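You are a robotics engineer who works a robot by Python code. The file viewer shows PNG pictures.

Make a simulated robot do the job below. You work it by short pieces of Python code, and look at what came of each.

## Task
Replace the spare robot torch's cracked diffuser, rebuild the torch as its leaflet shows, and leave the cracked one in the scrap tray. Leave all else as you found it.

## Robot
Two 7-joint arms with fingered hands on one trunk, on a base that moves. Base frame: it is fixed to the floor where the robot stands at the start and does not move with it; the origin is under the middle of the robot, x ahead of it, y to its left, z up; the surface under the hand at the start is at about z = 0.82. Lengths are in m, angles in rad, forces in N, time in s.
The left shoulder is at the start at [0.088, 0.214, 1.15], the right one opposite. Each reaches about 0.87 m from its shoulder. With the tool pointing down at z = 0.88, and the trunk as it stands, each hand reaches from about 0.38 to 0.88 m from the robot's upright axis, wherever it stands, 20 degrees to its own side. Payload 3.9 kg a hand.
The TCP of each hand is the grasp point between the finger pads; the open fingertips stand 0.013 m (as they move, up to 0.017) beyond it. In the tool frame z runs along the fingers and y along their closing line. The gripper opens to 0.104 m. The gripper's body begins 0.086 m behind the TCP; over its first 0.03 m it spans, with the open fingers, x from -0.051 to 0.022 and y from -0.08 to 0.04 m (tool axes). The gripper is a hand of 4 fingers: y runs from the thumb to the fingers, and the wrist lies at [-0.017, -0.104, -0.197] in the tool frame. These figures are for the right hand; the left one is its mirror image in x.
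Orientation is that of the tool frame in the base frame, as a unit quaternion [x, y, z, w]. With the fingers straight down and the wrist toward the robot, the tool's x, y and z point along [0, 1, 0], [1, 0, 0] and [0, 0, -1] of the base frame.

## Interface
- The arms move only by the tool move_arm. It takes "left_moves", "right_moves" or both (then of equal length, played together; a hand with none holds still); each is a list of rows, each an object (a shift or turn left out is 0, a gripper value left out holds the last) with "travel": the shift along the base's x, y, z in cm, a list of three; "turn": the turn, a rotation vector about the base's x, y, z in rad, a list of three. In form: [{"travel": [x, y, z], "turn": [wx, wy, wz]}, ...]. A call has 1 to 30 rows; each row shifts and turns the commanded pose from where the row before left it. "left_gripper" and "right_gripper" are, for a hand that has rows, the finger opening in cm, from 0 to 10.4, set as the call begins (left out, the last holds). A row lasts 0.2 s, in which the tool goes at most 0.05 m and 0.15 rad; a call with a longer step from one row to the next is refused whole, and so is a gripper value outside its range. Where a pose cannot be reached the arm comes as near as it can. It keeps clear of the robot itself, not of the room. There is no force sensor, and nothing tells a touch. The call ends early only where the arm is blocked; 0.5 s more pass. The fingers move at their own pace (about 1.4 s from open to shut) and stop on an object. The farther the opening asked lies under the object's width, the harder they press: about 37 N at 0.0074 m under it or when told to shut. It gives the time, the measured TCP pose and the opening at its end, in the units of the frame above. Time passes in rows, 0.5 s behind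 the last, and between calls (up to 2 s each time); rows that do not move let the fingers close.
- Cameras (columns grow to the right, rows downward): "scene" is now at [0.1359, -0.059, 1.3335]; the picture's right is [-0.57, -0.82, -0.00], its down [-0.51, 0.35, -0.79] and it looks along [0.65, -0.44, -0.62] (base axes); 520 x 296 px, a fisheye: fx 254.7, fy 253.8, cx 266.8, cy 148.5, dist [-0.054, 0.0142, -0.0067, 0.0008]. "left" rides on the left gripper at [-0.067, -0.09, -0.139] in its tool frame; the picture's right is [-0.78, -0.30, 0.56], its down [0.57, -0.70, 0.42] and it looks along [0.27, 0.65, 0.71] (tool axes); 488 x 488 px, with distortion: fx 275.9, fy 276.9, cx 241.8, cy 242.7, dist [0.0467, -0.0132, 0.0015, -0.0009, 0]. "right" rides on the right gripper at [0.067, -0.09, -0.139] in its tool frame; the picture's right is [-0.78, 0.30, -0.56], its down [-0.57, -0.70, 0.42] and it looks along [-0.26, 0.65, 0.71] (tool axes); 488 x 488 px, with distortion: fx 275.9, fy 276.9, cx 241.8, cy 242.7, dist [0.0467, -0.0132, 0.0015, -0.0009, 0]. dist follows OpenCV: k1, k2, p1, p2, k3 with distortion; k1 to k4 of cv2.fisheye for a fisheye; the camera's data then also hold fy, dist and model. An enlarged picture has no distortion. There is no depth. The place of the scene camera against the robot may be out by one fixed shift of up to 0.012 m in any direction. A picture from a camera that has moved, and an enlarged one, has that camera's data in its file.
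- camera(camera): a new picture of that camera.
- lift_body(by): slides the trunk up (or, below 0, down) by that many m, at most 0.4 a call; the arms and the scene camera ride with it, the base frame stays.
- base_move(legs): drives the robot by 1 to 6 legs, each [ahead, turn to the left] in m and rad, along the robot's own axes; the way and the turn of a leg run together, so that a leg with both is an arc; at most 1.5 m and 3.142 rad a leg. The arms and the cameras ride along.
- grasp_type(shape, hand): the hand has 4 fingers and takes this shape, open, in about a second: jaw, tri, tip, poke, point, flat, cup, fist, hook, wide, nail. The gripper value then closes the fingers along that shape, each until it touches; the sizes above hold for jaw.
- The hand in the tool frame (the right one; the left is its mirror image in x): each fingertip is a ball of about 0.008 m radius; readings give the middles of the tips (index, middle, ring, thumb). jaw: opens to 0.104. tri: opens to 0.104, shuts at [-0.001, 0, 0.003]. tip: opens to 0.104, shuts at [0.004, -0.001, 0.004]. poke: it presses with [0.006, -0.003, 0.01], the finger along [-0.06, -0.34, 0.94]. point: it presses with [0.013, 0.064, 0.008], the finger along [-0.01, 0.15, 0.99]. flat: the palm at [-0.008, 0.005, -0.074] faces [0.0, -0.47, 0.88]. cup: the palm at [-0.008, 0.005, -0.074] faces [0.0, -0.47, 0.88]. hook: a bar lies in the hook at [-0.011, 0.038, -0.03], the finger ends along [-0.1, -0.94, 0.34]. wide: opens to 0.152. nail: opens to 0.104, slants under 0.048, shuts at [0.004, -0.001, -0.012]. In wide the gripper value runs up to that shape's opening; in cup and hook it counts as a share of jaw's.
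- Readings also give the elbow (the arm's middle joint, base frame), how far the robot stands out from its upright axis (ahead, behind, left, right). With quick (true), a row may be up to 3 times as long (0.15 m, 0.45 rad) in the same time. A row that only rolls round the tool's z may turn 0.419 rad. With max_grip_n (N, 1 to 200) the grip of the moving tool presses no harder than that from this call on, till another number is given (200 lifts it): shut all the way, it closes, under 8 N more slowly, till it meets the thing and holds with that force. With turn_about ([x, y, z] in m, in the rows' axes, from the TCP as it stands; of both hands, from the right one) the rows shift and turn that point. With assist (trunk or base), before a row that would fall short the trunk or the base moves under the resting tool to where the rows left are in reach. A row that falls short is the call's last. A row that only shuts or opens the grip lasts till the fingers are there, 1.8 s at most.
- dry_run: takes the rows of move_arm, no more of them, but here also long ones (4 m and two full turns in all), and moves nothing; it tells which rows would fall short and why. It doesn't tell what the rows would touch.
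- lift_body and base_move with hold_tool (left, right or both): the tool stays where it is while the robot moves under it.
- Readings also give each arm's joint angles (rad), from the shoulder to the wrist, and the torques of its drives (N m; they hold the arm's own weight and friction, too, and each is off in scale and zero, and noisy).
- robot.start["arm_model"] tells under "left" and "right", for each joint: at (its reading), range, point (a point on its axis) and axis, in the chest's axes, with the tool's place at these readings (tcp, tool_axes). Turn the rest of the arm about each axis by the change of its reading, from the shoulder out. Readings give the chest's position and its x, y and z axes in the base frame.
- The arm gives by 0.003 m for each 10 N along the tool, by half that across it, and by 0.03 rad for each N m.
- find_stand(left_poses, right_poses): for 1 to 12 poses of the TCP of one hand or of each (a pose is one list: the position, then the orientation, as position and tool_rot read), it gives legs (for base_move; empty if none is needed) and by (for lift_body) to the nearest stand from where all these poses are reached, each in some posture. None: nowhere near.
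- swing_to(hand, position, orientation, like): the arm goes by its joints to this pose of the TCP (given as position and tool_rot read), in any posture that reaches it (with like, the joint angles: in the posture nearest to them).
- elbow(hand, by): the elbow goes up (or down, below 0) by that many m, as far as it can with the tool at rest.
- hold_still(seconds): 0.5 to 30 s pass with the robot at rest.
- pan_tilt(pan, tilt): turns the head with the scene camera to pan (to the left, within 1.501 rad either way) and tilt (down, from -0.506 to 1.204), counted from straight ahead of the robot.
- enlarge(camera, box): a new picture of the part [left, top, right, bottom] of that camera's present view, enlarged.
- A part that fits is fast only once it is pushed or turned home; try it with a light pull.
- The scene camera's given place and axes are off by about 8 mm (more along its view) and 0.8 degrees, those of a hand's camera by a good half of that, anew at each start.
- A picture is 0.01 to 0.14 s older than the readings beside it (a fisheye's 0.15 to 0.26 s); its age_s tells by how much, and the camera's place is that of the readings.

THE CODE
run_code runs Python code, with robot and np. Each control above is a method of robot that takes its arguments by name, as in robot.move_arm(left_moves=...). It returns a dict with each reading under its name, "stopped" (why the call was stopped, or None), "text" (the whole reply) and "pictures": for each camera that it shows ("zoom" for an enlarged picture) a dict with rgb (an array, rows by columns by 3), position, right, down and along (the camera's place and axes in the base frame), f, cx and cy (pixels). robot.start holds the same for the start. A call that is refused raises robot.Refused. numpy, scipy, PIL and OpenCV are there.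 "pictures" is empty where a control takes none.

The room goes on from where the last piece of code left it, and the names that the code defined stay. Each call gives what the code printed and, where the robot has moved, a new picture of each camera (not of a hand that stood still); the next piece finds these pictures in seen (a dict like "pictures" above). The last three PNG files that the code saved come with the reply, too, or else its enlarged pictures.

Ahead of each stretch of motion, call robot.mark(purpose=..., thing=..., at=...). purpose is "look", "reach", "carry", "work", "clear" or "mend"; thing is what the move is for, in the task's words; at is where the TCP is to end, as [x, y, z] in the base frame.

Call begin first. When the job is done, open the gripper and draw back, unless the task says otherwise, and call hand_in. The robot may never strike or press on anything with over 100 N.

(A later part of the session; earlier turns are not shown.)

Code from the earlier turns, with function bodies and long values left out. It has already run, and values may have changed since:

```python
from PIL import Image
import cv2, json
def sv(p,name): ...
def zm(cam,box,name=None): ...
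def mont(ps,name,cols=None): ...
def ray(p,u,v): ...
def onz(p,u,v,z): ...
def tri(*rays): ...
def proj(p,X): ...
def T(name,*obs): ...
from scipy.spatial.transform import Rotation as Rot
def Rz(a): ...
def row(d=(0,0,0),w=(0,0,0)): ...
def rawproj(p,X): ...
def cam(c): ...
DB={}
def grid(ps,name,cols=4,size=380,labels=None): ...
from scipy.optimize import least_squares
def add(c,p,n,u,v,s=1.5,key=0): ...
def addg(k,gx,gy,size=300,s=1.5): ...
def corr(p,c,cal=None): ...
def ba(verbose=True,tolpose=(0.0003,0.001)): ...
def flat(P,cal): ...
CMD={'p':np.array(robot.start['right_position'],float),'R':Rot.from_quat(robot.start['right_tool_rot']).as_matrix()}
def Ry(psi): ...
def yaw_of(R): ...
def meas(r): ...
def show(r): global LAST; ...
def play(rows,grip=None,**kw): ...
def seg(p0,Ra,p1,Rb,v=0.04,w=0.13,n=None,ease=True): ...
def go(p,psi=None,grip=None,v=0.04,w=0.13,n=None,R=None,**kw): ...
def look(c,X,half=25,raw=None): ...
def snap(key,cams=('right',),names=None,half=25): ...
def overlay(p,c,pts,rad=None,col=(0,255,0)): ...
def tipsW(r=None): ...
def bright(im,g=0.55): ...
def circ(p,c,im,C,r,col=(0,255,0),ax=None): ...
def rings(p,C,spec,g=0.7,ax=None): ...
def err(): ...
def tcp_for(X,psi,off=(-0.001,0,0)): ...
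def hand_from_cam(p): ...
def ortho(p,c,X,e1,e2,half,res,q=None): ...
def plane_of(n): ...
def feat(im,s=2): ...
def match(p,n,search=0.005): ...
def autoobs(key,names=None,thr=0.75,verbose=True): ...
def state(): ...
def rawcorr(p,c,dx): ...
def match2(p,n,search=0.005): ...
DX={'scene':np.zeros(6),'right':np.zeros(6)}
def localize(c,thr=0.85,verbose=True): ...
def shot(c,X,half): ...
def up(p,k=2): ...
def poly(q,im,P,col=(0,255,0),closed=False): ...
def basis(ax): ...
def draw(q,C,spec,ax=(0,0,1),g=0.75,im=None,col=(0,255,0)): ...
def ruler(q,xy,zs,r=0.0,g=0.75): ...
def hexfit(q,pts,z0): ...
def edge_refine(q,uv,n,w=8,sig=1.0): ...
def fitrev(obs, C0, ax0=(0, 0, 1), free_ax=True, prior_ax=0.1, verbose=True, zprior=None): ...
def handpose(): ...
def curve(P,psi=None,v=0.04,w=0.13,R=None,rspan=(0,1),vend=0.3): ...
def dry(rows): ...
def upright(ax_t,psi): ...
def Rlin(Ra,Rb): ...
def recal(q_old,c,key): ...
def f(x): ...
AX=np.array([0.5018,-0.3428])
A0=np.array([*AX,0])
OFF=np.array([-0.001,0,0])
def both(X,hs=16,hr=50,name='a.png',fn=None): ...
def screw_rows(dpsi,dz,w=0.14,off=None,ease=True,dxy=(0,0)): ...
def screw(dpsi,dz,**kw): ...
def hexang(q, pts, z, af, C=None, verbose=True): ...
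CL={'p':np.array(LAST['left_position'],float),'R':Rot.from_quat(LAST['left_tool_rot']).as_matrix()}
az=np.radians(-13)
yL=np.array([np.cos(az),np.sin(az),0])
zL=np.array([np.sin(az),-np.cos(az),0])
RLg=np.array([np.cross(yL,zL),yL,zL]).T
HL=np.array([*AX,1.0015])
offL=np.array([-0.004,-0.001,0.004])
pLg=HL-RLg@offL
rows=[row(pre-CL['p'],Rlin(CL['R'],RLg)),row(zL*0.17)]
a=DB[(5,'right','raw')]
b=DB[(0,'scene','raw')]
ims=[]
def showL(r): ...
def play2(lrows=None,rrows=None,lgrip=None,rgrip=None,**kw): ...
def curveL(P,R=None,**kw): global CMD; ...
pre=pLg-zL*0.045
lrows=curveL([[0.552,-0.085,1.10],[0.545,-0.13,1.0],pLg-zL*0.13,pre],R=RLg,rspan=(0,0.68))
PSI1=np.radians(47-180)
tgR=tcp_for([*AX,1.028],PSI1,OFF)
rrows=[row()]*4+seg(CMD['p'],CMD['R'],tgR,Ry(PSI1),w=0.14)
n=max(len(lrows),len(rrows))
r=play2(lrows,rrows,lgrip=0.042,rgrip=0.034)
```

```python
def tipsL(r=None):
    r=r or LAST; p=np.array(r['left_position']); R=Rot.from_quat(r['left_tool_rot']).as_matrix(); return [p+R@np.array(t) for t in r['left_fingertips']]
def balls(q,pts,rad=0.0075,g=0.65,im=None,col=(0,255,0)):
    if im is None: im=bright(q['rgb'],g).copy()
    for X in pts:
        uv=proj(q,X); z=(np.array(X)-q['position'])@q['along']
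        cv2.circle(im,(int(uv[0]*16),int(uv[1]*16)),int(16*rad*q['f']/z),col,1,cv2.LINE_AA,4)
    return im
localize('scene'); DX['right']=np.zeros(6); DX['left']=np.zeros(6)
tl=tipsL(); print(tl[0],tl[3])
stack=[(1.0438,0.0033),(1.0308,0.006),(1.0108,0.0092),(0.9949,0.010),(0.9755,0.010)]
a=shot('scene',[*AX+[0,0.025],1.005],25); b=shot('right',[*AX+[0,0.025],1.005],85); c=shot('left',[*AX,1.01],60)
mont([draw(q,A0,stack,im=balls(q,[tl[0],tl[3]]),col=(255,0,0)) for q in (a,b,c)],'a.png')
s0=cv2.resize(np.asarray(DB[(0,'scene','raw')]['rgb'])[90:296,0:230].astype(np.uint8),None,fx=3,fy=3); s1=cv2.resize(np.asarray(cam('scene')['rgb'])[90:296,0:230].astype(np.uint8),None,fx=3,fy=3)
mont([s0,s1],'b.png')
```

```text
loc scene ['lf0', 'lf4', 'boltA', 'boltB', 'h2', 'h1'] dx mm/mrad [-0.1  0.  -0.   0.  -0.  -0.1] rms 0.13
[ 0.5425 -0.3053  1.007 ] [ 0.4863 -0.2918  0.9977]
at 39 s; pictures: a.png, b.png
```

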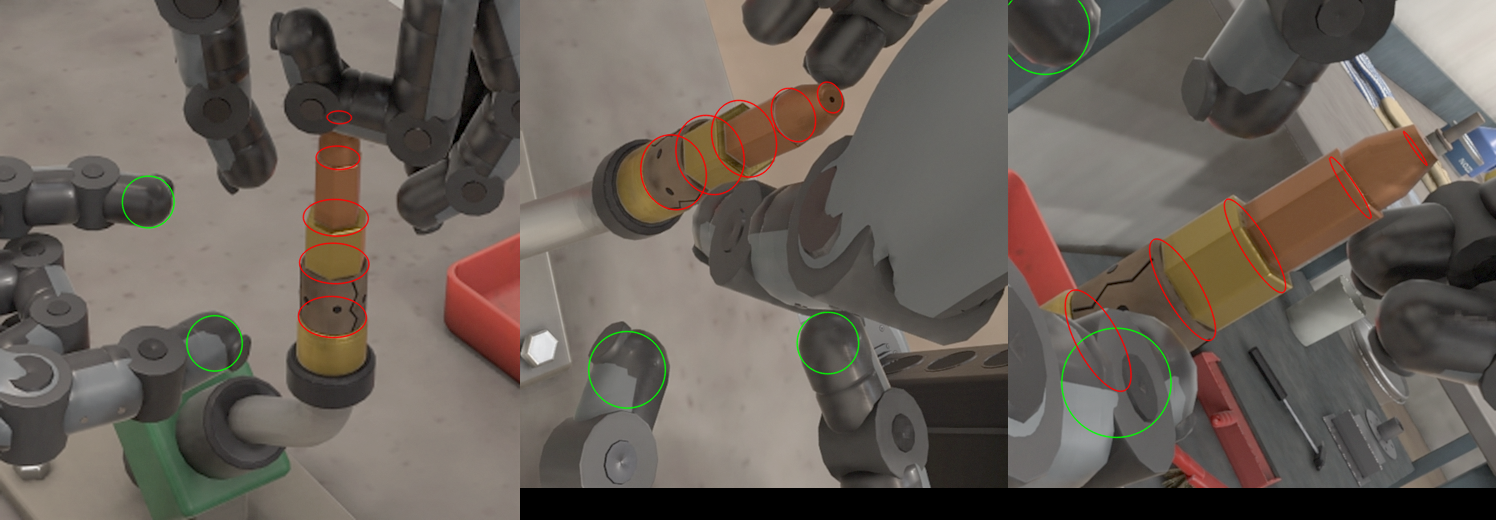

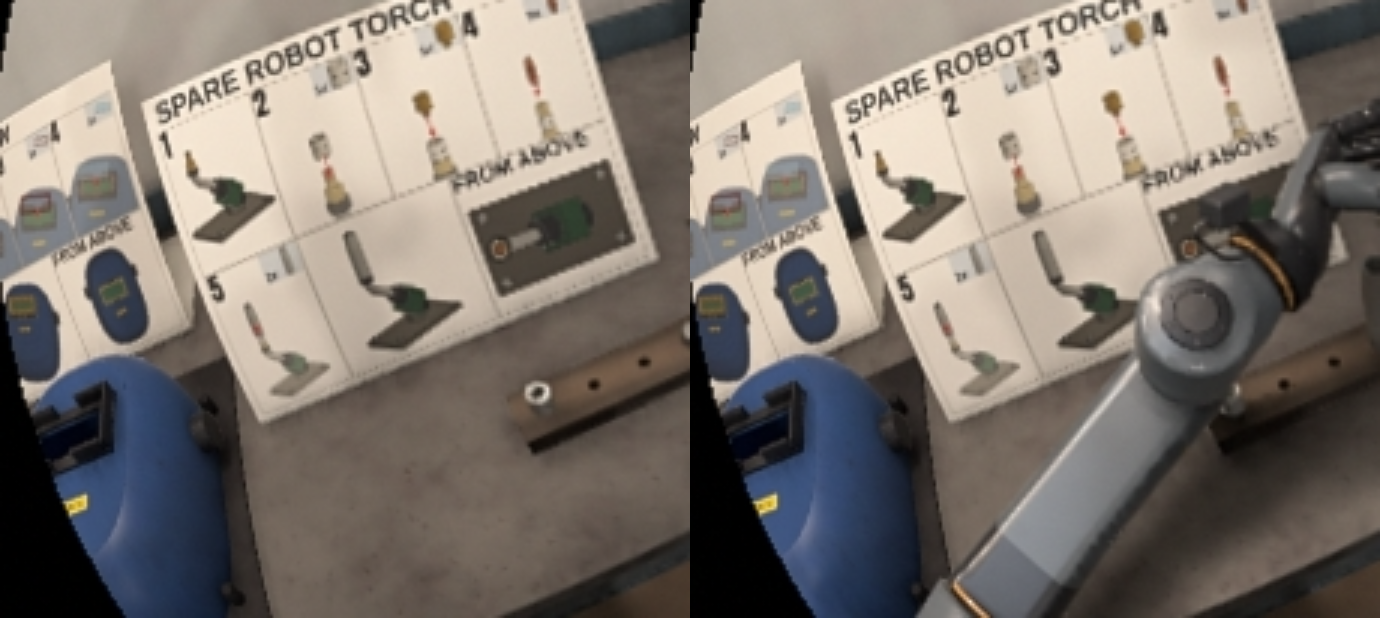

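```python
RLg2=RLg@Rot.from_rotvec([0,0,-0.21]).as_matrix(); offL=np.array([-0.004,-0.001,0.004])
pLg=np.array([*AX,1.002])-RLg2@offL; print(pLg)
lrows=seg(CL['p'],CL['R'],pLg+[-0.0012,-0.0003,-0.0003],RLg2,v=0.011,w=0.06)
rrows=[row((-0.0006,0.0004,0.0002))]
print(robot.dry_run(left_moves=lrows)['text'])
robot.mark(purpose='reach',thing='tip holder (hold it while the contact tip is unscrewed)',at=list(pLg))
r=play2(lrows,rrows,lgrip=0.034,rgrip=0)
tl=tipsL(); print(tl[0],tl[3],(tl[0]+tl[3])/2)
a=shot('scene',[*AX,1.005],18); b=shot('right',[*AX,1.005],70); c=shot('left',[*AX,1.01],60)
mont([draw(q,A0,[],im=balls(q,[tl[0],tl[3]]),col=(255,0,0)) for q in (a,b,c)],'a.png')
```

```text
[ 0.5028 -0.3389  0.9979]
every row is in reach
left fingertips at the last pose, as now bent (base frame): [[0.53, -0.35, 1.001], [0.506, -0.294, 0.988], [0.501, -0.284, 0.97], [0.473, -0.336, 1.004]]
t 41.4 stopped None | pos [ 0.504  -0.3433  1.0267] err mm [ 2.1 -0.2 -1.5] yaw -2.320 rot err [-0.001  0.003  0.001] grip 0.0018
  tips [[0.0071, 0.0052, 0.0038], [-0.0107, 0.0082, 0.0038], [-0.0305, -0.0064, -0.0615], [-0.0004, -0.0109, 0.0014]] 
  q [2.166, 1.262, -2.11, 1.805, 2.028, -1.913, 3.009] tau [15.83, 0.34, 7.45, -4.28, -0.49, -1.28, -0.14] elbow [0.2511, -0.4018, 1.3081] chest z 1.1224
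  L pos [ 0.5035 -0.3395  0.9981] err mm [ 1.9 -0.3  0.5] rot err [0.001 0.002 0.003] grip 0.0352 tips [[-0.0081, 0.0247, 0.0041], [0.0106, -0.004, -0.0463], [0.0302, -0.0072, -0.054], [-0.0008, -0.0259, 0.0021]] 
  L q [1.297, 0.283, -1.475, 1.326, -0.922, -0.204, -2.236] elbow [0.367, 0.2081, 1.0533]
[ 0.5278 -0.3492  1.0008] [ 0.4785 -0.336   1.0043] [ 0.5032 -0.3426  1.0026]
at 41 s; pictures: scene, right, left, a.png
```

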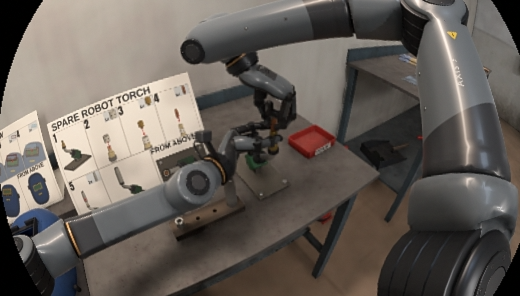

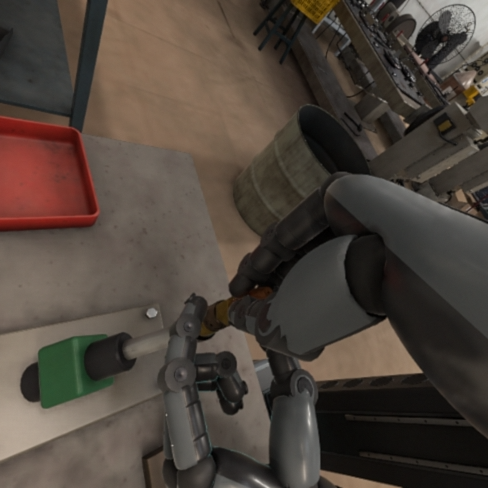

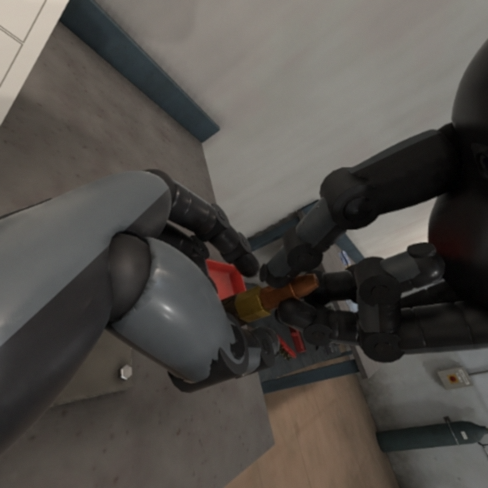

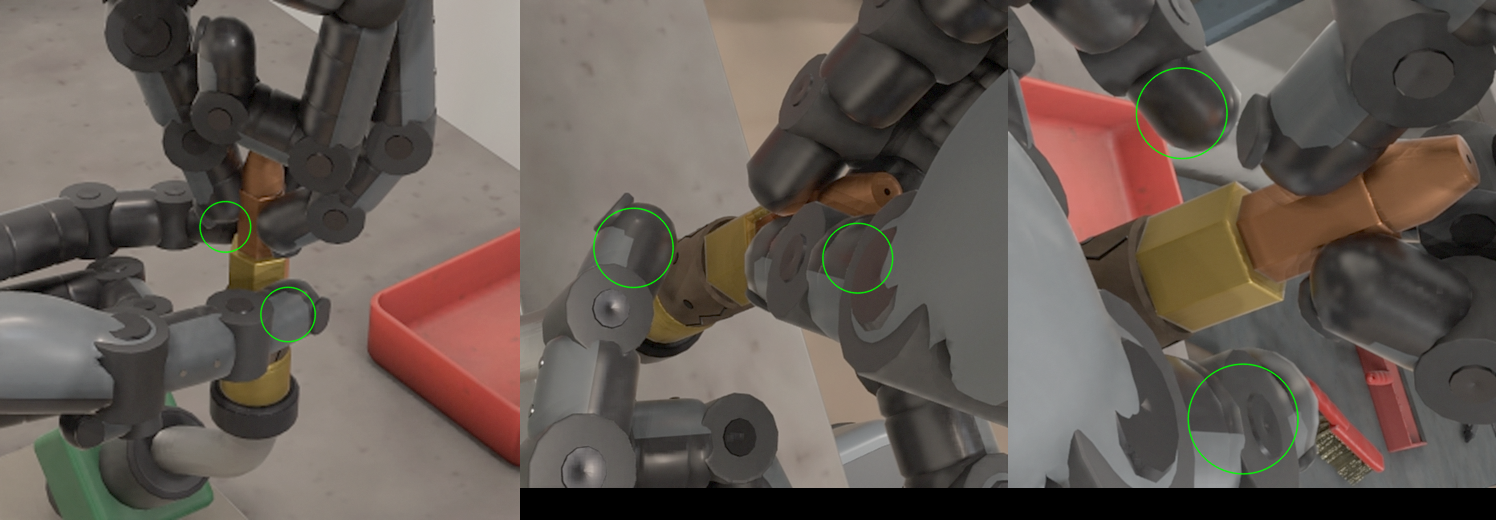

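```python
robot.mark(purpose='work',thing='tip holder (hold it while the contact tip is unscrewed)',at=list(pLg))
r=play2([row()],None,lgrip=0)
c0=shot('left',[*AX,1.012],45)
robot.mark(purpose='work',thing='contact tip',at=list(CMD['p']))
r=screw(1.0,0.0006,w=0.1); showL(r); state()
a=shot('scene',[*AX,1.012],12); b=shot('right',[*AX,1.018],45); c=shot('left',[*AX,1.012],45)
mont([bright(q['rgb'],0.65) for q in (c0,c,b)],'a.png')
```

```text
t 42.9 stopped None | pos [ 0.504  -0.3434  1.0269] err mm [ 2.1 -0.3 -1.3] yaw -2.320 rot err [-0.     0.004  0.001] grip 0.0001
  tips [[0.0079, 0.0039, 0.0037], [-0.0107, 0.0082, 0.0038], [-0.0302, -0.0051, -0.0635], [0.0007, -0.0102, 0.0017]] 
  q [2.164, 1.26, -2.108, 1.803, 2.03, -1.913, 3.009] tau [14.88, 0.01, 7.06, -3.85, -0.32, -1.43, -0.07] elbow [0.2511, -0.4018, 1.3081] chest z 1.1225
  L pos [ 0.5029 -0.3405  0.9981] err mm [ 1.3 -1.3  0.5] rot err [0.001 0.004 0.001] grip 0.009 tips [[-0.0082, 0.0098, 0.0036], [0.0113, -0.0034, -0.0477], [0.0297, -0.0075, -0.0555], [0.0011, -0.0143, 0.0032]] 
  L q [1.299, 0.281, -1.475, 1.326, -0.92, -0.206, -2.234] elbow [0.3675, 0.2062, 1.0538]
t 45.5 stopped None | pos [ 0.5043 -0.3421  1.0274] err mm [ 2.1  0.1 -1.4] yaw -1.322 rot err [-0.007 -0.005 -0.001] grip 0.0001
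  tips [[0.0073, 0.0049, 0.0039], [-0.0107, 0.0082, 0.0038], [-0.0302, -0.0051, -0.0635], [0.0018, -0.0099, 0.0018]] 
  q [2.218, 1.569, -2.129, 2.251, 1.428, -1.686, 2.264] tau [11.25, 0.22, 6.89, -2.27, -0.37, -2.13, -0.4] elbow [0.1827, -0.4546, 1.2853] chest z 1.1228
  L pos [ 0.5026 -0.3403  0.9978] err mm [ 1.  -1.1  0.2] rot err [0.001 0.008 0.001] grip 0.0064 tips [[-0.0082, 0.0098, 0.0036], [0.0115, -0.0019, -0.0574], [0.0298, -0.0046, -0.0637], [0.0017, -0.0126, 0.0021]] 
  L q [1.297, 0.279, -1.478, 1.325, -0.918, -0.206, -2.234] elbow [0.3672, 0.2073, 1.0547]
  read [ 0.5043 -0.3421  1.0274] cam [ 0.5039 -0.3414  1.0277] mean-cmd mm [ 1.9  0.4 -1.2] tilt [ 0.0033 -0.0067] yaw -1.3227
at 45 s; pictures: scene, right, left, a.png
```

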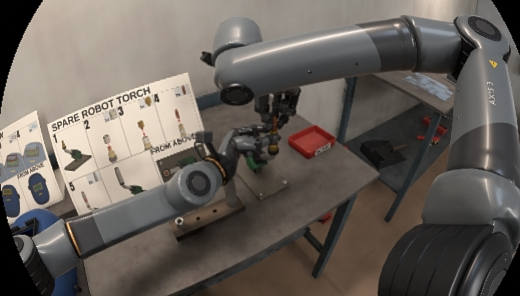

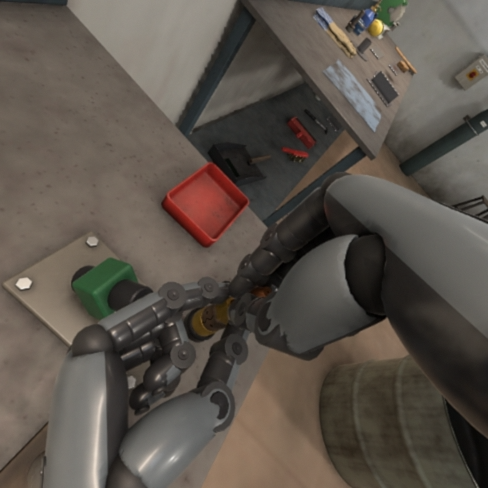

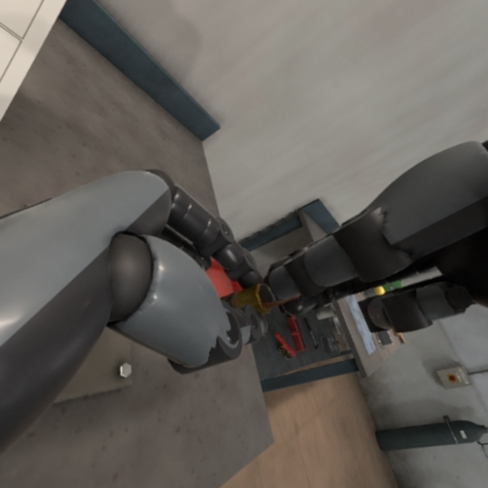

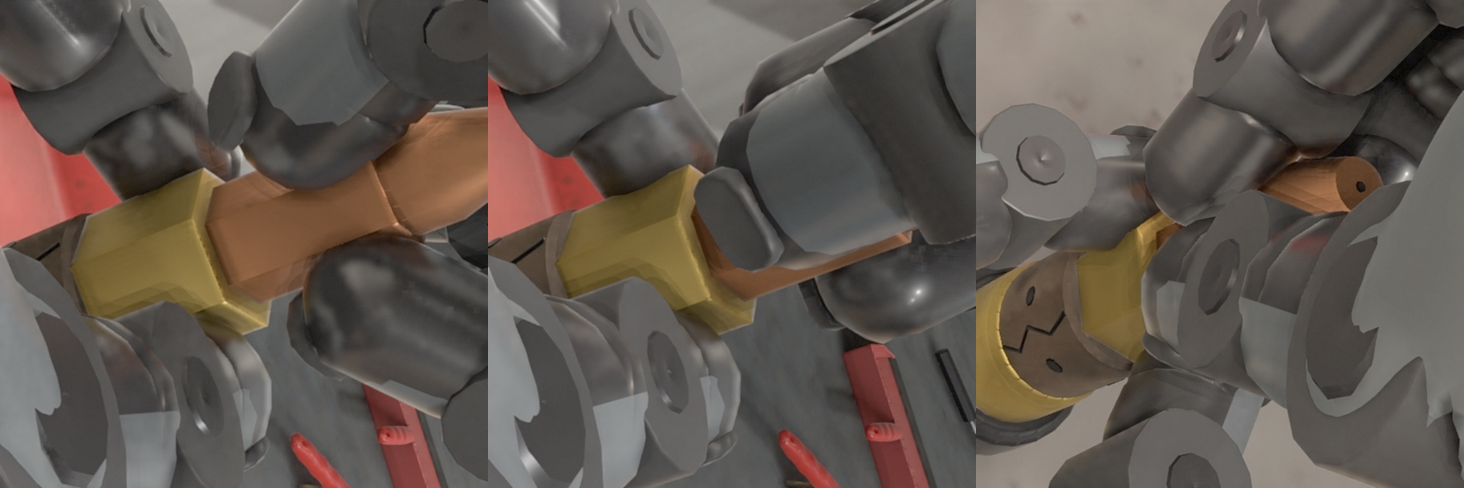

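```python
b=shot('right',[*AX,1.026],30); c=shot('left',[*AX,1.018],32); a=shot('scene',[*AX,1.018],10)
Image.fromarray(bright(up(b)['rgb'],0.6)).save('a.png'); Image.fromarray(bright(up(c)['rgb'],0.6)).save('b.png'); Image.fromarray(bright(up(a)['rgb'],0.6)).save('c.png')
```

```text
at 45 s; pictures: a.png, b.png, c.png
```

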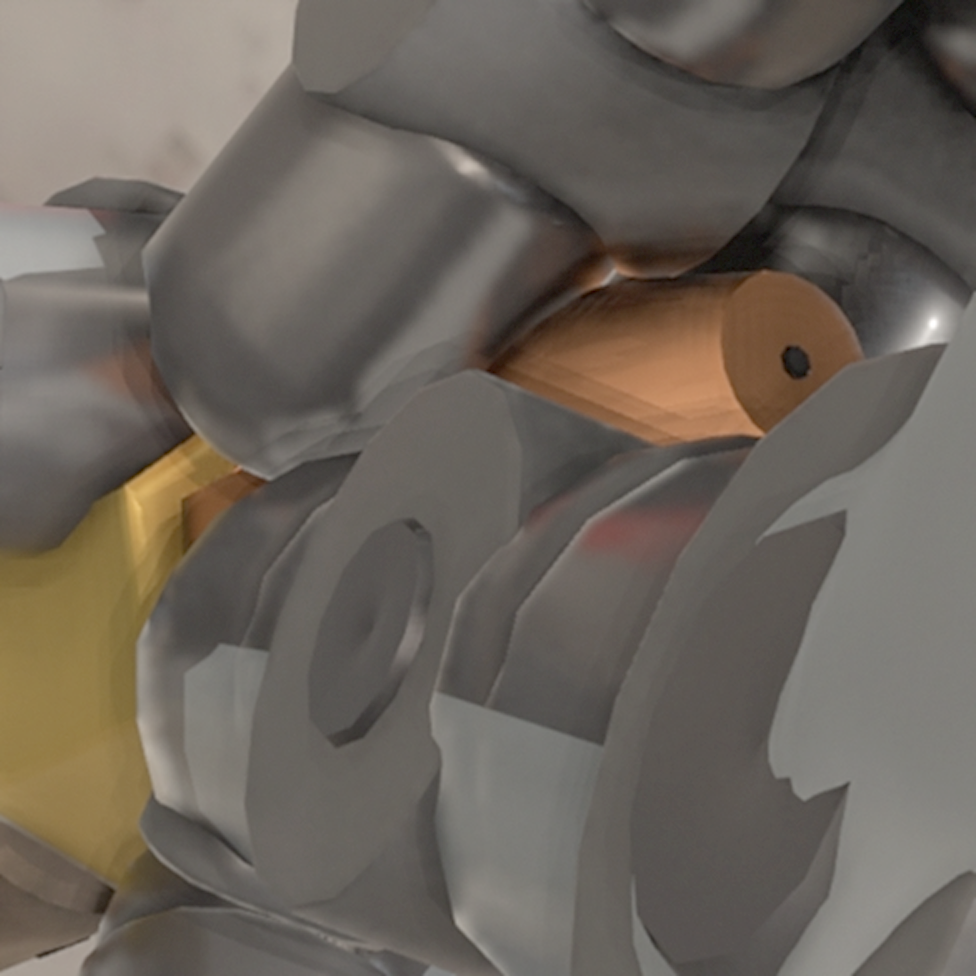

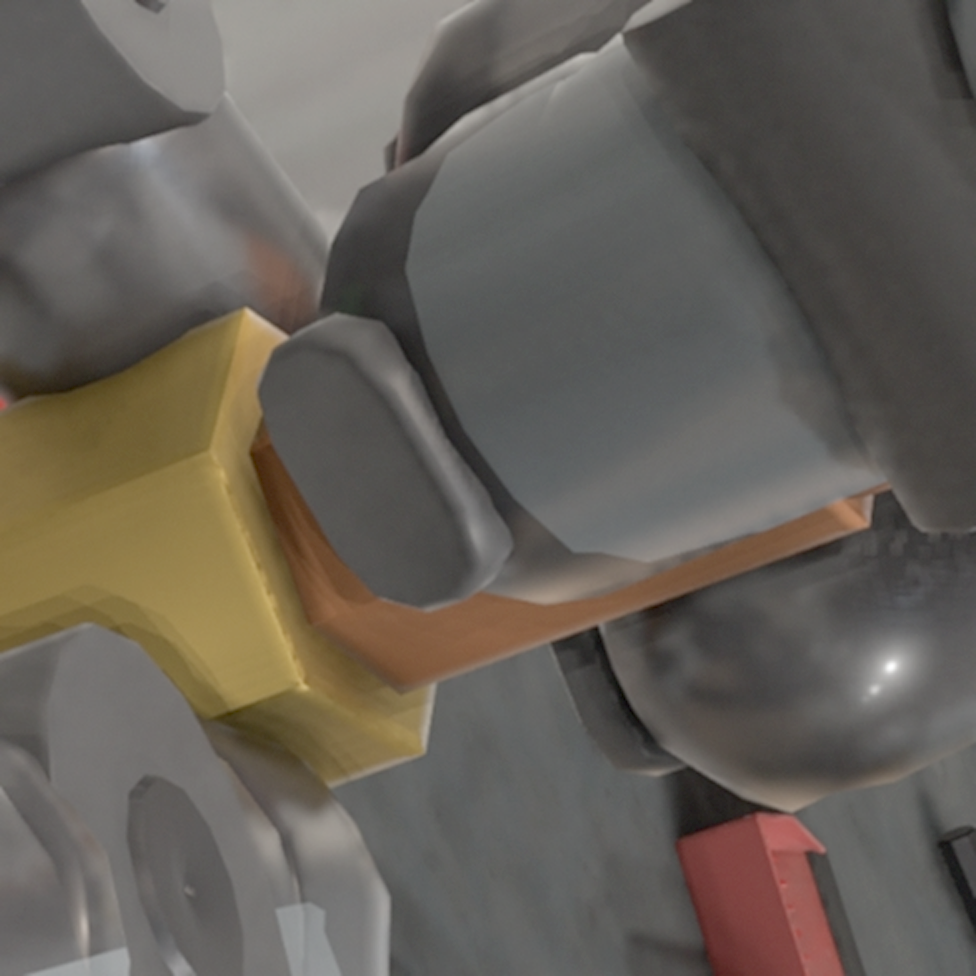

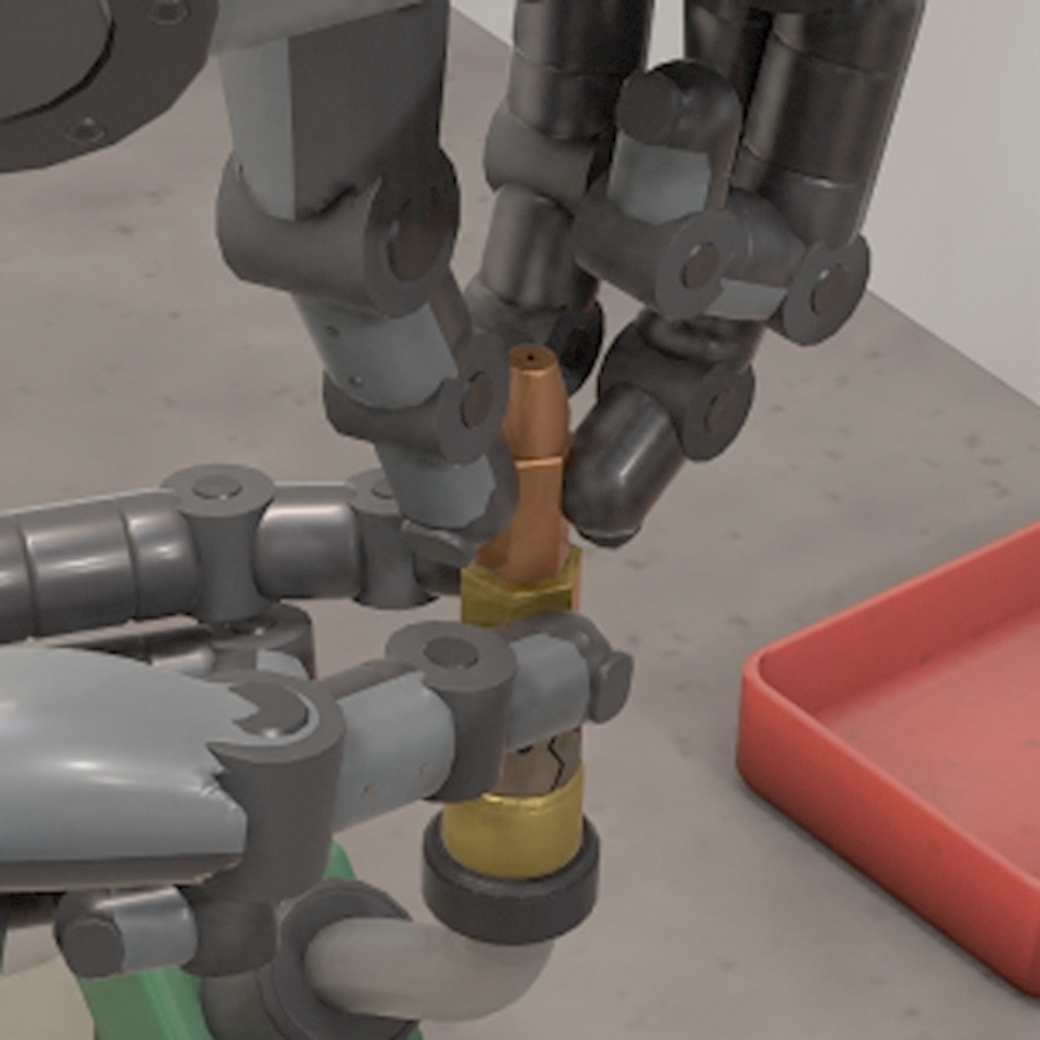

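```python
r=screw(0.55,0.0004,w=0.12); showL(r); state()
b=shot('right',[*AX,1.026],30); c=shot('left',[*AX,1.018],32); a=shot('scene',[*AX,1.018],10)
mont([bright(q['rgb'],0.6) for q in (a,b,c)],'a.png')
```

```text
t 47.0 stopped None | pos [ 0.5011 -0.3416  1.0278] err mm [-0.8  0.1 -1.4] yaw -0.774 rot err [-0.001 -0.003 -0.003] grip 0.0001
  tips [[0.0073, 0.0049, 0.0039], [-0.0107, 0.0082, 0.0038], [-0.0302, -0.0051, -0.0635], [0.0001, -0.0106, 0.0021]] 
  q [2.185, 1.817, -2.115, 2.393, 1.183, -1.44, 1.735] tau [10.12, -0.75, 8.75, -3.12, -1.4, -1.38, -0.21] elbow [0.1291, -0.4857, 1.2488] chest z 1.1228
  L pos [ 0.502  -0.3402  0.9976] err mm [ 0.4 -1.   0. ] rot err [0.003 0.005 0.001] grip 0.0065 tips [[-0.0082, 0.0098, 0.0036], [0.0115, -0.0019, -0.0574], [0.0298, -0.0046, -0.0637], [0.0007, -0.0138, 0.0022]] 
  L q [1.295, 0.279, -1.477, 1.323, -0.922, -0.204, -2.236] elbow [0.3681, 0.2071, 1.0539]
  read [ 0.5011 -0.3416  1.0278] cam [ 0.5025 -0.339   1.0283] mean-cmd mm [-0.1  1.4 -1.2] tilt [ 0.002  -0.0002] yaw -0.7739
at 47 s; pictures: scene, right, a.png
```

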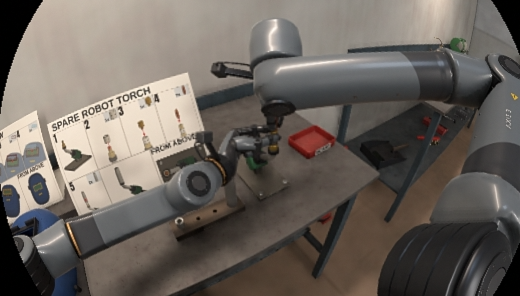

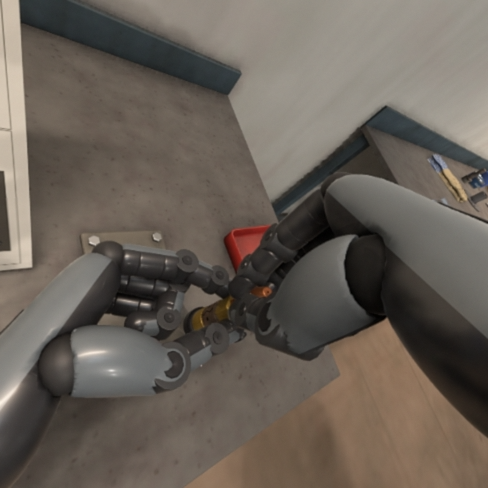

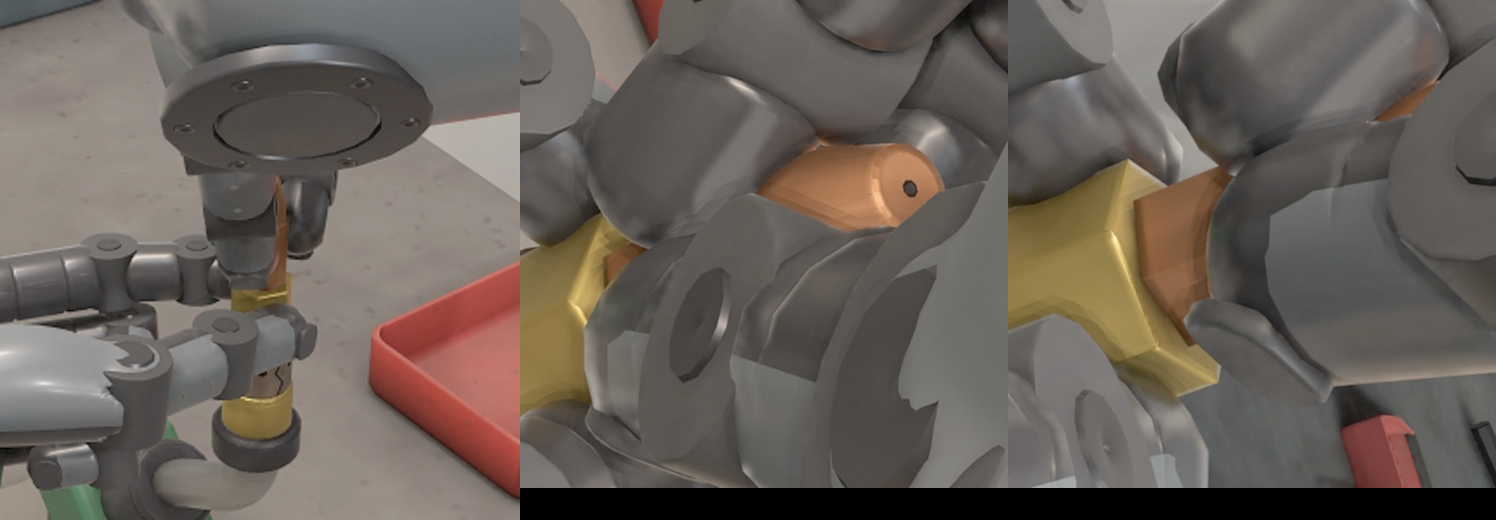

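```python
rows=screw_rows(3.0-CMD['psi'],0.0018); print(len(rows)); dry(rows)
r=screw(3.0-CMD['psi'],0.0018); showL(r); state()
b=shot('right',[*AX,1.026],36); c=shot('left',[*AX,1.022],40); a=shot('scene',[*AX,1.018],10)
mont([bright(q['rgb'],0.6) for q in (a,b,c)],'a.png')
```

```text
28
dry: every row is in reach
right fingertips at the last pose, as now bent (base frame): [[0.496, -0.35, 1.027], [0.494, -0.331, 1.027], [0.51, -0.314, 1.095], [0.51, -0.345, 1.029]]
t 52.9 stopped None | pos [ 0.5011 -0.3453  1.0286] err mm [ 0.  -1.9 -2.4] yaw 2.997 rot err [ 0.005  0.007 -0.003] grip 0.0001
  tips [[0.0073, 0.0017, 0.0026], [-0.0107, 0.0082, 0.0038], [-0.0302, -0.0051, -0.0635], [-0.0012, -0.0108, 0.0017]] 
  q [1.983, 1.265, -1.939, 1.452, 2.442, -1.988, -2.513] tau [19.65, 0.29, 9.88, -2.87, 1.11, -1.28, -0.15] elbow [0.2654, -0.4072, 1.2769] chest z 1.1206
  L pos [ 0.5021 -0.3407  0.9976] err mm [ 0.5 -1.5  0. ] rot err [0.    0.005 0.002] grip 0.0065 tips [[-0.0082, 0.0098, 0.0036], [0.0115, -0.0019, -0.0574], [0.0298, -0.0046, -0.0637], [0.0007, -0.0138, 0.0022]] 
  L q [1.302, 0.284, -1.48, 1.33, -0.915, -0.209, -2.234] elbow [0.3694, 0.2053, 1.0543]
  read [ 0.5011 -0.3453  1.0286] cam [ 0.502  -0.3461  1.0286] mean-cmd mm [ 0.5 -2.3 -2.4] tilt [-0.0043  0.003 ] yaw 2.9962
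at 53 s; pictures: scene, right, a.png
```

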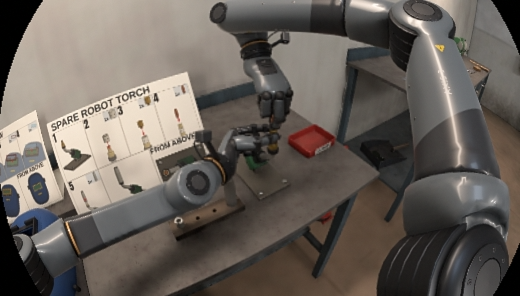

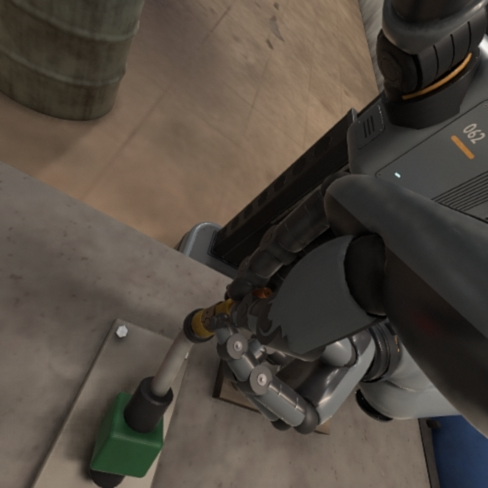

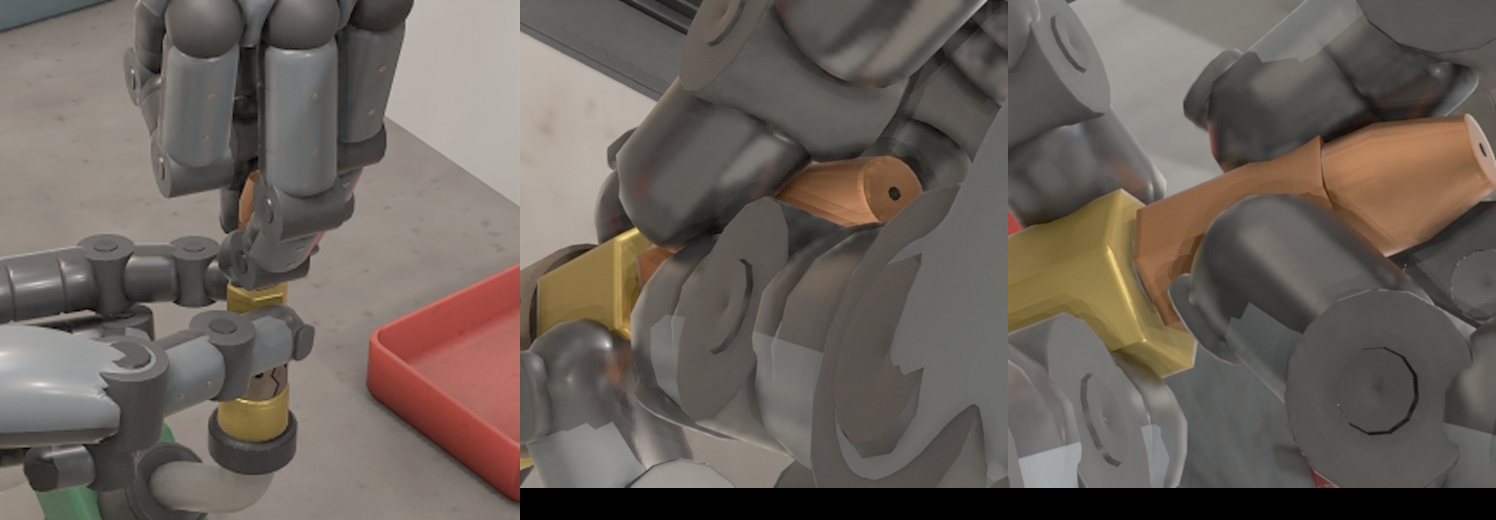

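```python
def back_rows(dpsi,tg,w=0.33,pre=2):
    n=int(np.ceil(abs(dpsi)/w))+1; a=np.r_[0.5,np.ones(n-2),0.5]; a/=a.sum()
    d=np.array(tg)-CMD['p']
    return [row()]*pre+[row(w=(0,0,dpsi*s)) for s in a]+[row(d)]
PS=CMD['psi']-5*np.pi/3
tg=tcp_for([*AX,1.0295],PS,OFF)
rows=back_rows(-5*np.pi/3,tg); print(len(rows)); dry(rows)
robot.mark(purpose='reach',thing='contact tip',at=list(tg))
r=play(rows,grip=0.03); CMD['psi']=PS; state()
b=shot('right',[*AX,1.026],36); c=shot('left',[*AX,1.022],40); a=shot('scene',[*AX,1.018],10)
mont([bright(q['rgb'],0.6) for q in (a,b,c)],'a.png')
```

```text
20
dry: every row is in reach
right fingertips at the last pose, as now bent (base frame): [[0.506, -0.349, 1.027], [0.488, -0.343, 1.026], [0.482, -0.321, 1.094], [0.507, -0.335, 1.028]]
t 58.8 stopped None | pos [ 0.5019 -0.3436  1.0315] err mm [-0.7 -0.2  2. ] yaw -2.237 rot err [ 0.002 -0.001 -0.001] grip 0.0311
  tips [[0.0092, 0.0225, 0.0036], [-0.0104, 0.0232, 0.0042], [-0.0298, -0.0069, -0.0541], [-0.0002, -0.0244, 0.003]] 
  q [2.171, 1.283, -2.1, 1.845, 1.981, -1.906, 2.951] tau [14.27, 0.56, 6.53, -4.4, -1.01, -0.76, -0.12] elbow [0.2447, -0.4024, 1.3057] chest z 1.1218
  read [ 0.5019 -0.3436  1.0315] cam [ 0.5039 -0.3431  1.0304] mean-cmd mm [0.3 0.1 1.4] tilt [0.0018 0.0013] yaw -2.2378
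at 59 s; pictures: scene, right, a.png
```

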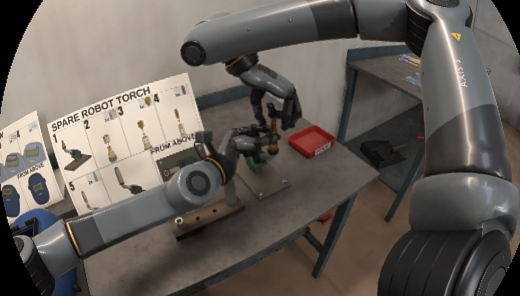

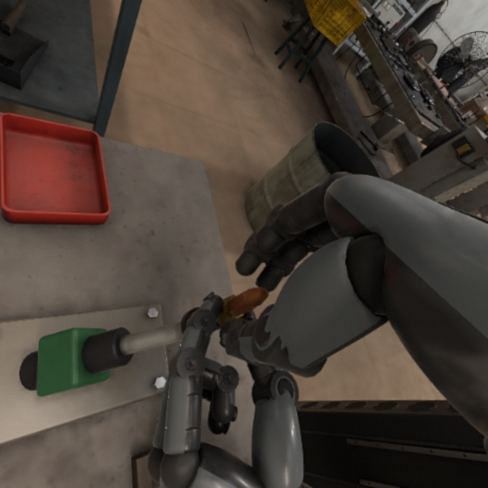

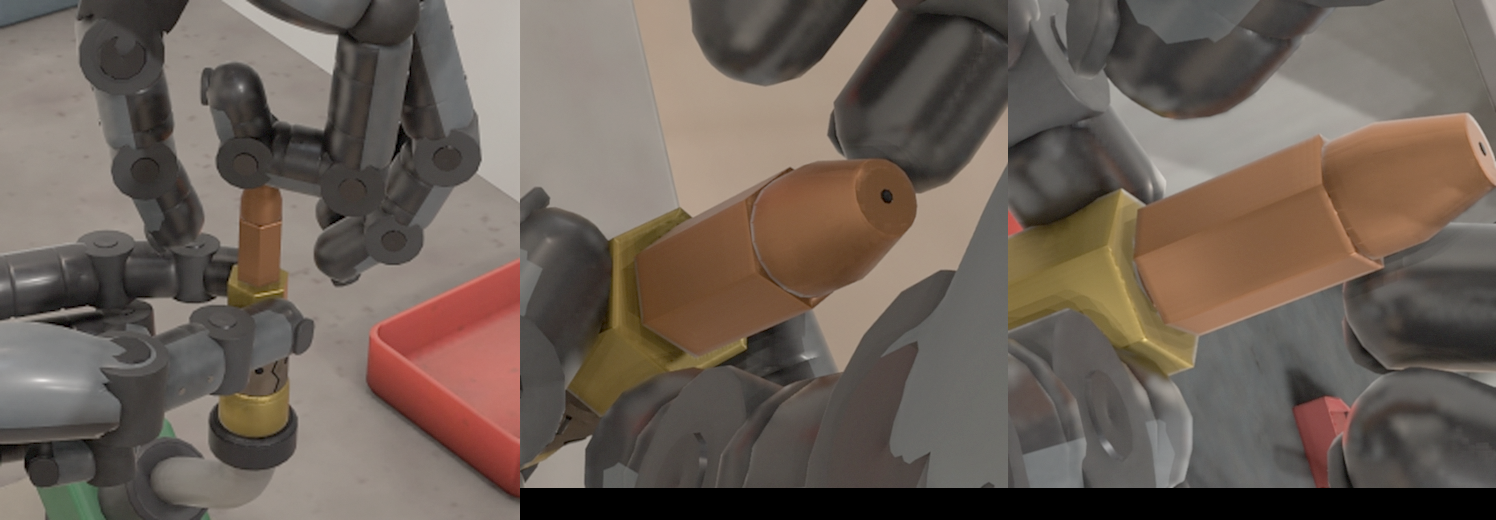

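```python
def stackfit(q,items,x0=None,verbose=True):
    # items: (part,level dz from that part's hex bottom, af or 0 for axis point, u,v); parts 'H' (holder) and 'T' (tip); H height fixed unless freeH
    def model(x,part,dz,af,k):
        z=(x[2] if part=='H' else x[3])+dz; b=(x[4] if part=='H' else x[5])+k*np.pi/3; rad=af/2/np.cos(np.pi/6)
        return [x[0]+rad*np.cos(b),x[1]+rad*np.sin(b),z]
    def f(x):
        r=[]
        for qq,(part,dz,af,u,v) in zip(q if isinstance(q,list) else [q]*len(items),items):
            e=[proj(qq,model(x,part,dz,af,k))-[u,v] for k in range(6 if af else 1)]; r+=list(min(e,key=np.linalg.norm))
        return r+[(x[0]-AX[0])/0.002,(x[1]-AX[1])/0.002,(x[2]-x0[0])/x0[2],(x[3]-x0[1])/0.01,x[4]*1e-3,x[5]*1e-3]
    best=min((least_squares(f,[*AX,x0[0],x0[1],a,b],x_scale=[0.001]*4+[0.1]*2) for a in (0,0.35,0.7) for b in (0,0.35,0.7)),key=lambda s:s.cost)
    x=best.x; print(' xy',x[:2],'holder bottom %.4f tip bottom %.4f gap mm %.2f'%(x[2],x[3],(x[3]-x[2]-0.0158)*1000),'angles',np.round(np.degrees(x[4:])%60,1),'res',np.round(best.fun[:-6],1)); return x
x=stackfit(b,[('H',0.0157,0.0156,682-520,208),('H',0.0157,0.0156,611-520,241),('H',0.0157,0.0156,610-520,330),('H',0.0157,0.0156,746-520,346),
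  ('T',0,0.0116,637-520,255),('T',0,0.0116,641-520,320),('T',0,0.0116,698-520,356),('T',0.0198,0.0116,749-520,199),('T',0.0198,0.0116,757-520,268),('T',0.0198,0.0116,812-520,305),('T',0.0198,0.0116,790-520,168),('T',0.033,0,887-520,196)],x0=(0.9949,1.012,0.0003))
```

```text
xy [ 0.5021 -0.342 ] holder bottom 0.9948 tip bottom 1.0122 gap mm 1.63 angles [15.7 22. ] res [-4.2  0.8  2.4 -1.2  3.5 -1.7 -1.9  0.8 -0.5  0.1  2.3  1.7 -2.   0.
 -2.2 -1.1 -0.9  1.2 -0.   1.8  2.1 -1.2  1.3 -1.3]
at 59 s; pictures: none, as the robot has not moved
```

```python
r=play([row((-0.0003,0.0003,-0.0022))],grip=0.026)
r=play([row()],grip=0)
robot.mark(purpose='work',thing='contact tip',at=list(CMD['p']+[0,0,0.0035]))
def screw1(dpsi,dz,w=0.148,**kw):
    rows=screw_rows(dpsi,dz,w=w,**kw); return rows
rows=screw_rows(5*np.pi/3,0.0036,w=0.146); print(len(rows))
r=play(rows[:19]); r=play(rows[19:]); CMD['psi']+=5*np.pi/3; showL(r); state()
b=shot('right',[*AX,1.026],36); c=shot('left',[*AX,1.022],40); a=shot('scene',[*AX,1.018],10)
mont([bright(q['rgb'],0.6) for q in (a,b,c)],'a.png')
```

```text
t 59.5 stopped None | pos [ 0.5011 -0.3425  1.0271] err mm [-1.2  0.6 -0.2] yaw -2.237 rot err [ 0.002 -0.001 -0.001] grip 0.0264
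  tips [[0.0089, 0.0201, 0.0027], [-0.0112, 0.019, 0.0023], [-0.0302, -0.0072, -0.055], [0.0003, -0.0178, 0.0022]] 
  q [2.168, 1.283, -2.1, 1.85, 1.979, -1.902, 2.957] tau [14.31, 0.08, 6.99, -4.51, -0.86, -0.78, 0.01] elbow [0.2446, -0.4011, 1.3078] chest z 1.1218
t 61.4 stopped None | pos [ 0.5007 -0.3426  1.0267] err mm [-1.6  0.5 -0.6] yaw -2.237 rot err [-0.002  0.001 -0.001] grip 0.0016
  tips [[0.0076, 0.0068, 0.0036], [-0.0116, 0.0018, 0.003], [-0.0296, -0.0066, -0.0609], [0.001, -0.0118, 0.0013]] 
  q [2.166, 1.281, -2.101, 1.85, 1.981, -1.902, 2.957] tau [16.18, 0.34, 7.92, -5.1, -1.24, -0.58, 0.02] elbow [0.2446, -0.4011, 1.3078] chest z 1.1218
37
t 65.7 stopped None | pos [ 0.5007 -0.3423  1.0281] err mm [-0.4 -0.7 -1. ] yaw 0.451 rot err [-0.002 -0.003 -0.004] grip 0.0001
  tips [[0.0076, 0.0068, 0.0036], [-0.0108, 0.0001, 0.002], [-0.0301, -0.0036, -0.0643], [0.001, -0.0118, 0.0013]] 
  q [2.246, 2.056, -2.126, 2.239, 1.74, -0.932, 0.108] tau [10.65, -6.05, 10.92, -3.03, -1.01, 1.3, 0.07] elbow [0.0737, -0.4996, 1.2104] chest z 1.1217
t 69.7 stopped None | pos [ 0.502  -0.3424  1.0288] err mm [ 0.6  1.1 -2.1] yaw 3.002 rot err [0.008 0.007 0.001] grip 0.0
  tips [[0.0076, 0.0068, 0.0036], [-0.0108, 0.0001, 0.002], [-0.0301, -0.0036, -0.0643], [0.0007, -0.0103, 0.0019]] 
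  q [1.967, 1.264, -1.923, 1.452, 2.438, -1.99, -2.512] tau [18.1, 3.42, 8.08, -5.8, -0.91, -2.13, 0.06] elbow [0.2637, -0.4067, 1.2754] chest z 1.1231
  L pos [ 0.5031 -0.3407  0.9966] err mm [ 1.5 -1.5 -1. ] rot err [-0.     0.003  0.002] grip 0.0064 tips [[-0.0082, 0.0098, 0.0036], [0.0115, -0.0019, -0.0574], [0.0298, -0.0046, -0.0637], [0.0002, -0.0143, 0.0035]] 
  L q [1.295, 0.278, -1.477, 1.321, -0.922, -0.206, -2.234] elbow [0.3698, 0.2013, 1.0509]
  read [ 0.502  -0.3424  1.0288] cam [ 0.5025 -0.342   1.0299] mean-cmd mm [ 0.9  1.3 -1.6] tilt [-0.0058  0.0061] yaw 3.0017
at 70 s; pictures: scene, right, a.png
```

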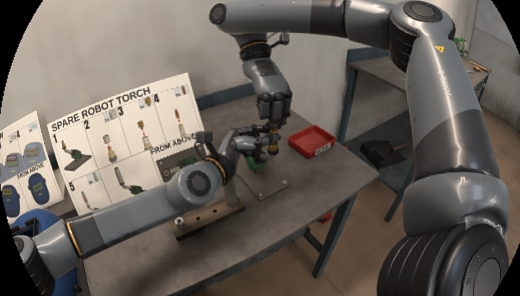

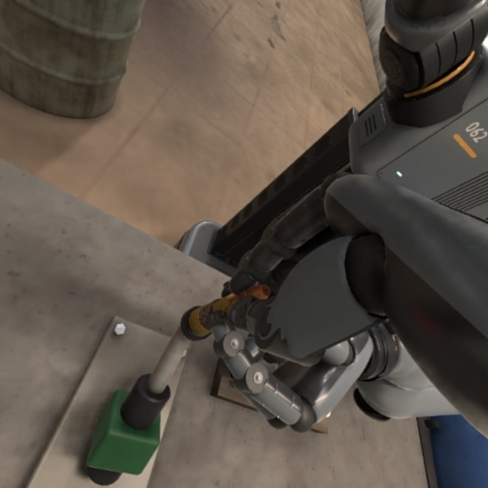

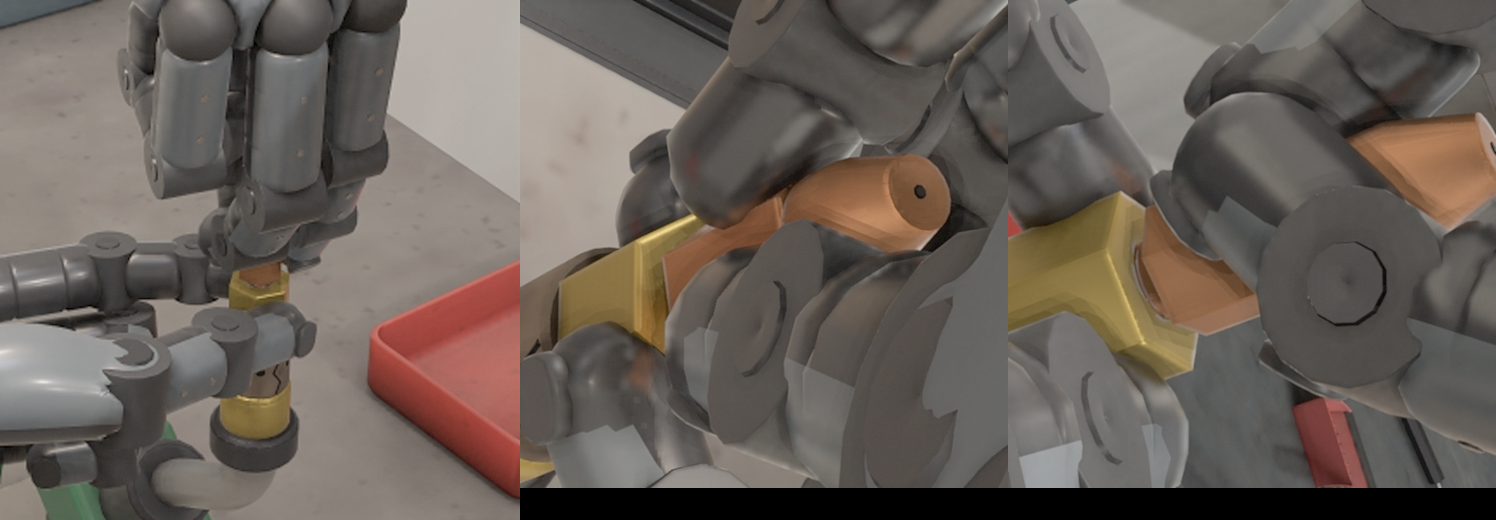

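```python
PS=CMD['psi']-5*np.pi/3
tg=tcp_for([*AX,1.0288],PS,OFF)+[0.0004,0,0]
rows=back_rows(-5*np.pi/3,tg,w=0.38)
robot.mark(purpose='reach',thing='contact tip',at=list(tg))
r=play(rows,grip=0.03); CMD['psi']=PS; state()
b=shot('right',[*AX,1.026],36); c=shot('left',[*AX,1.026],40); a=shot('scene',[*AX,1.018],10)
mont([bright(q['rgb'],0.6) for q in (a,b,c)],'a.png')
```

```text
t 74.6 stopped None | pos [ 0.5021 -0.3427  1.0289] err mm [-0.9  0.7  0.1] yaw -2.242 rot err [-0.002  0.001 -0.006] grip 0.0307
  tips [[0.009, 0.0222, 0.0042], [-0.0113, 0.0243, 0.004], [-0.0303, -0.0071, -0.0543], [-0.0003, -0.0242, 0.0032]] 
  q [2.164, 1.283, -2.093, 1.847, 1.979, -1.913, 2.958] tau [14.31, -0.16, 7.32, -4.36, -0.98, -0.76, -0.08] elbow [0.2449, -0.4035, 1.3032] chest z 1.1217
  read [ 0.5021 -0.3427  1.0289] cam [ 0.5022 -0.3422  1.0293] mean-cmd mm [-0.8  1.   0.3] tilt [ 0.0006 -0.0036] yaw -2.2416
at 75 s; pictures: scene, right, a.png
```

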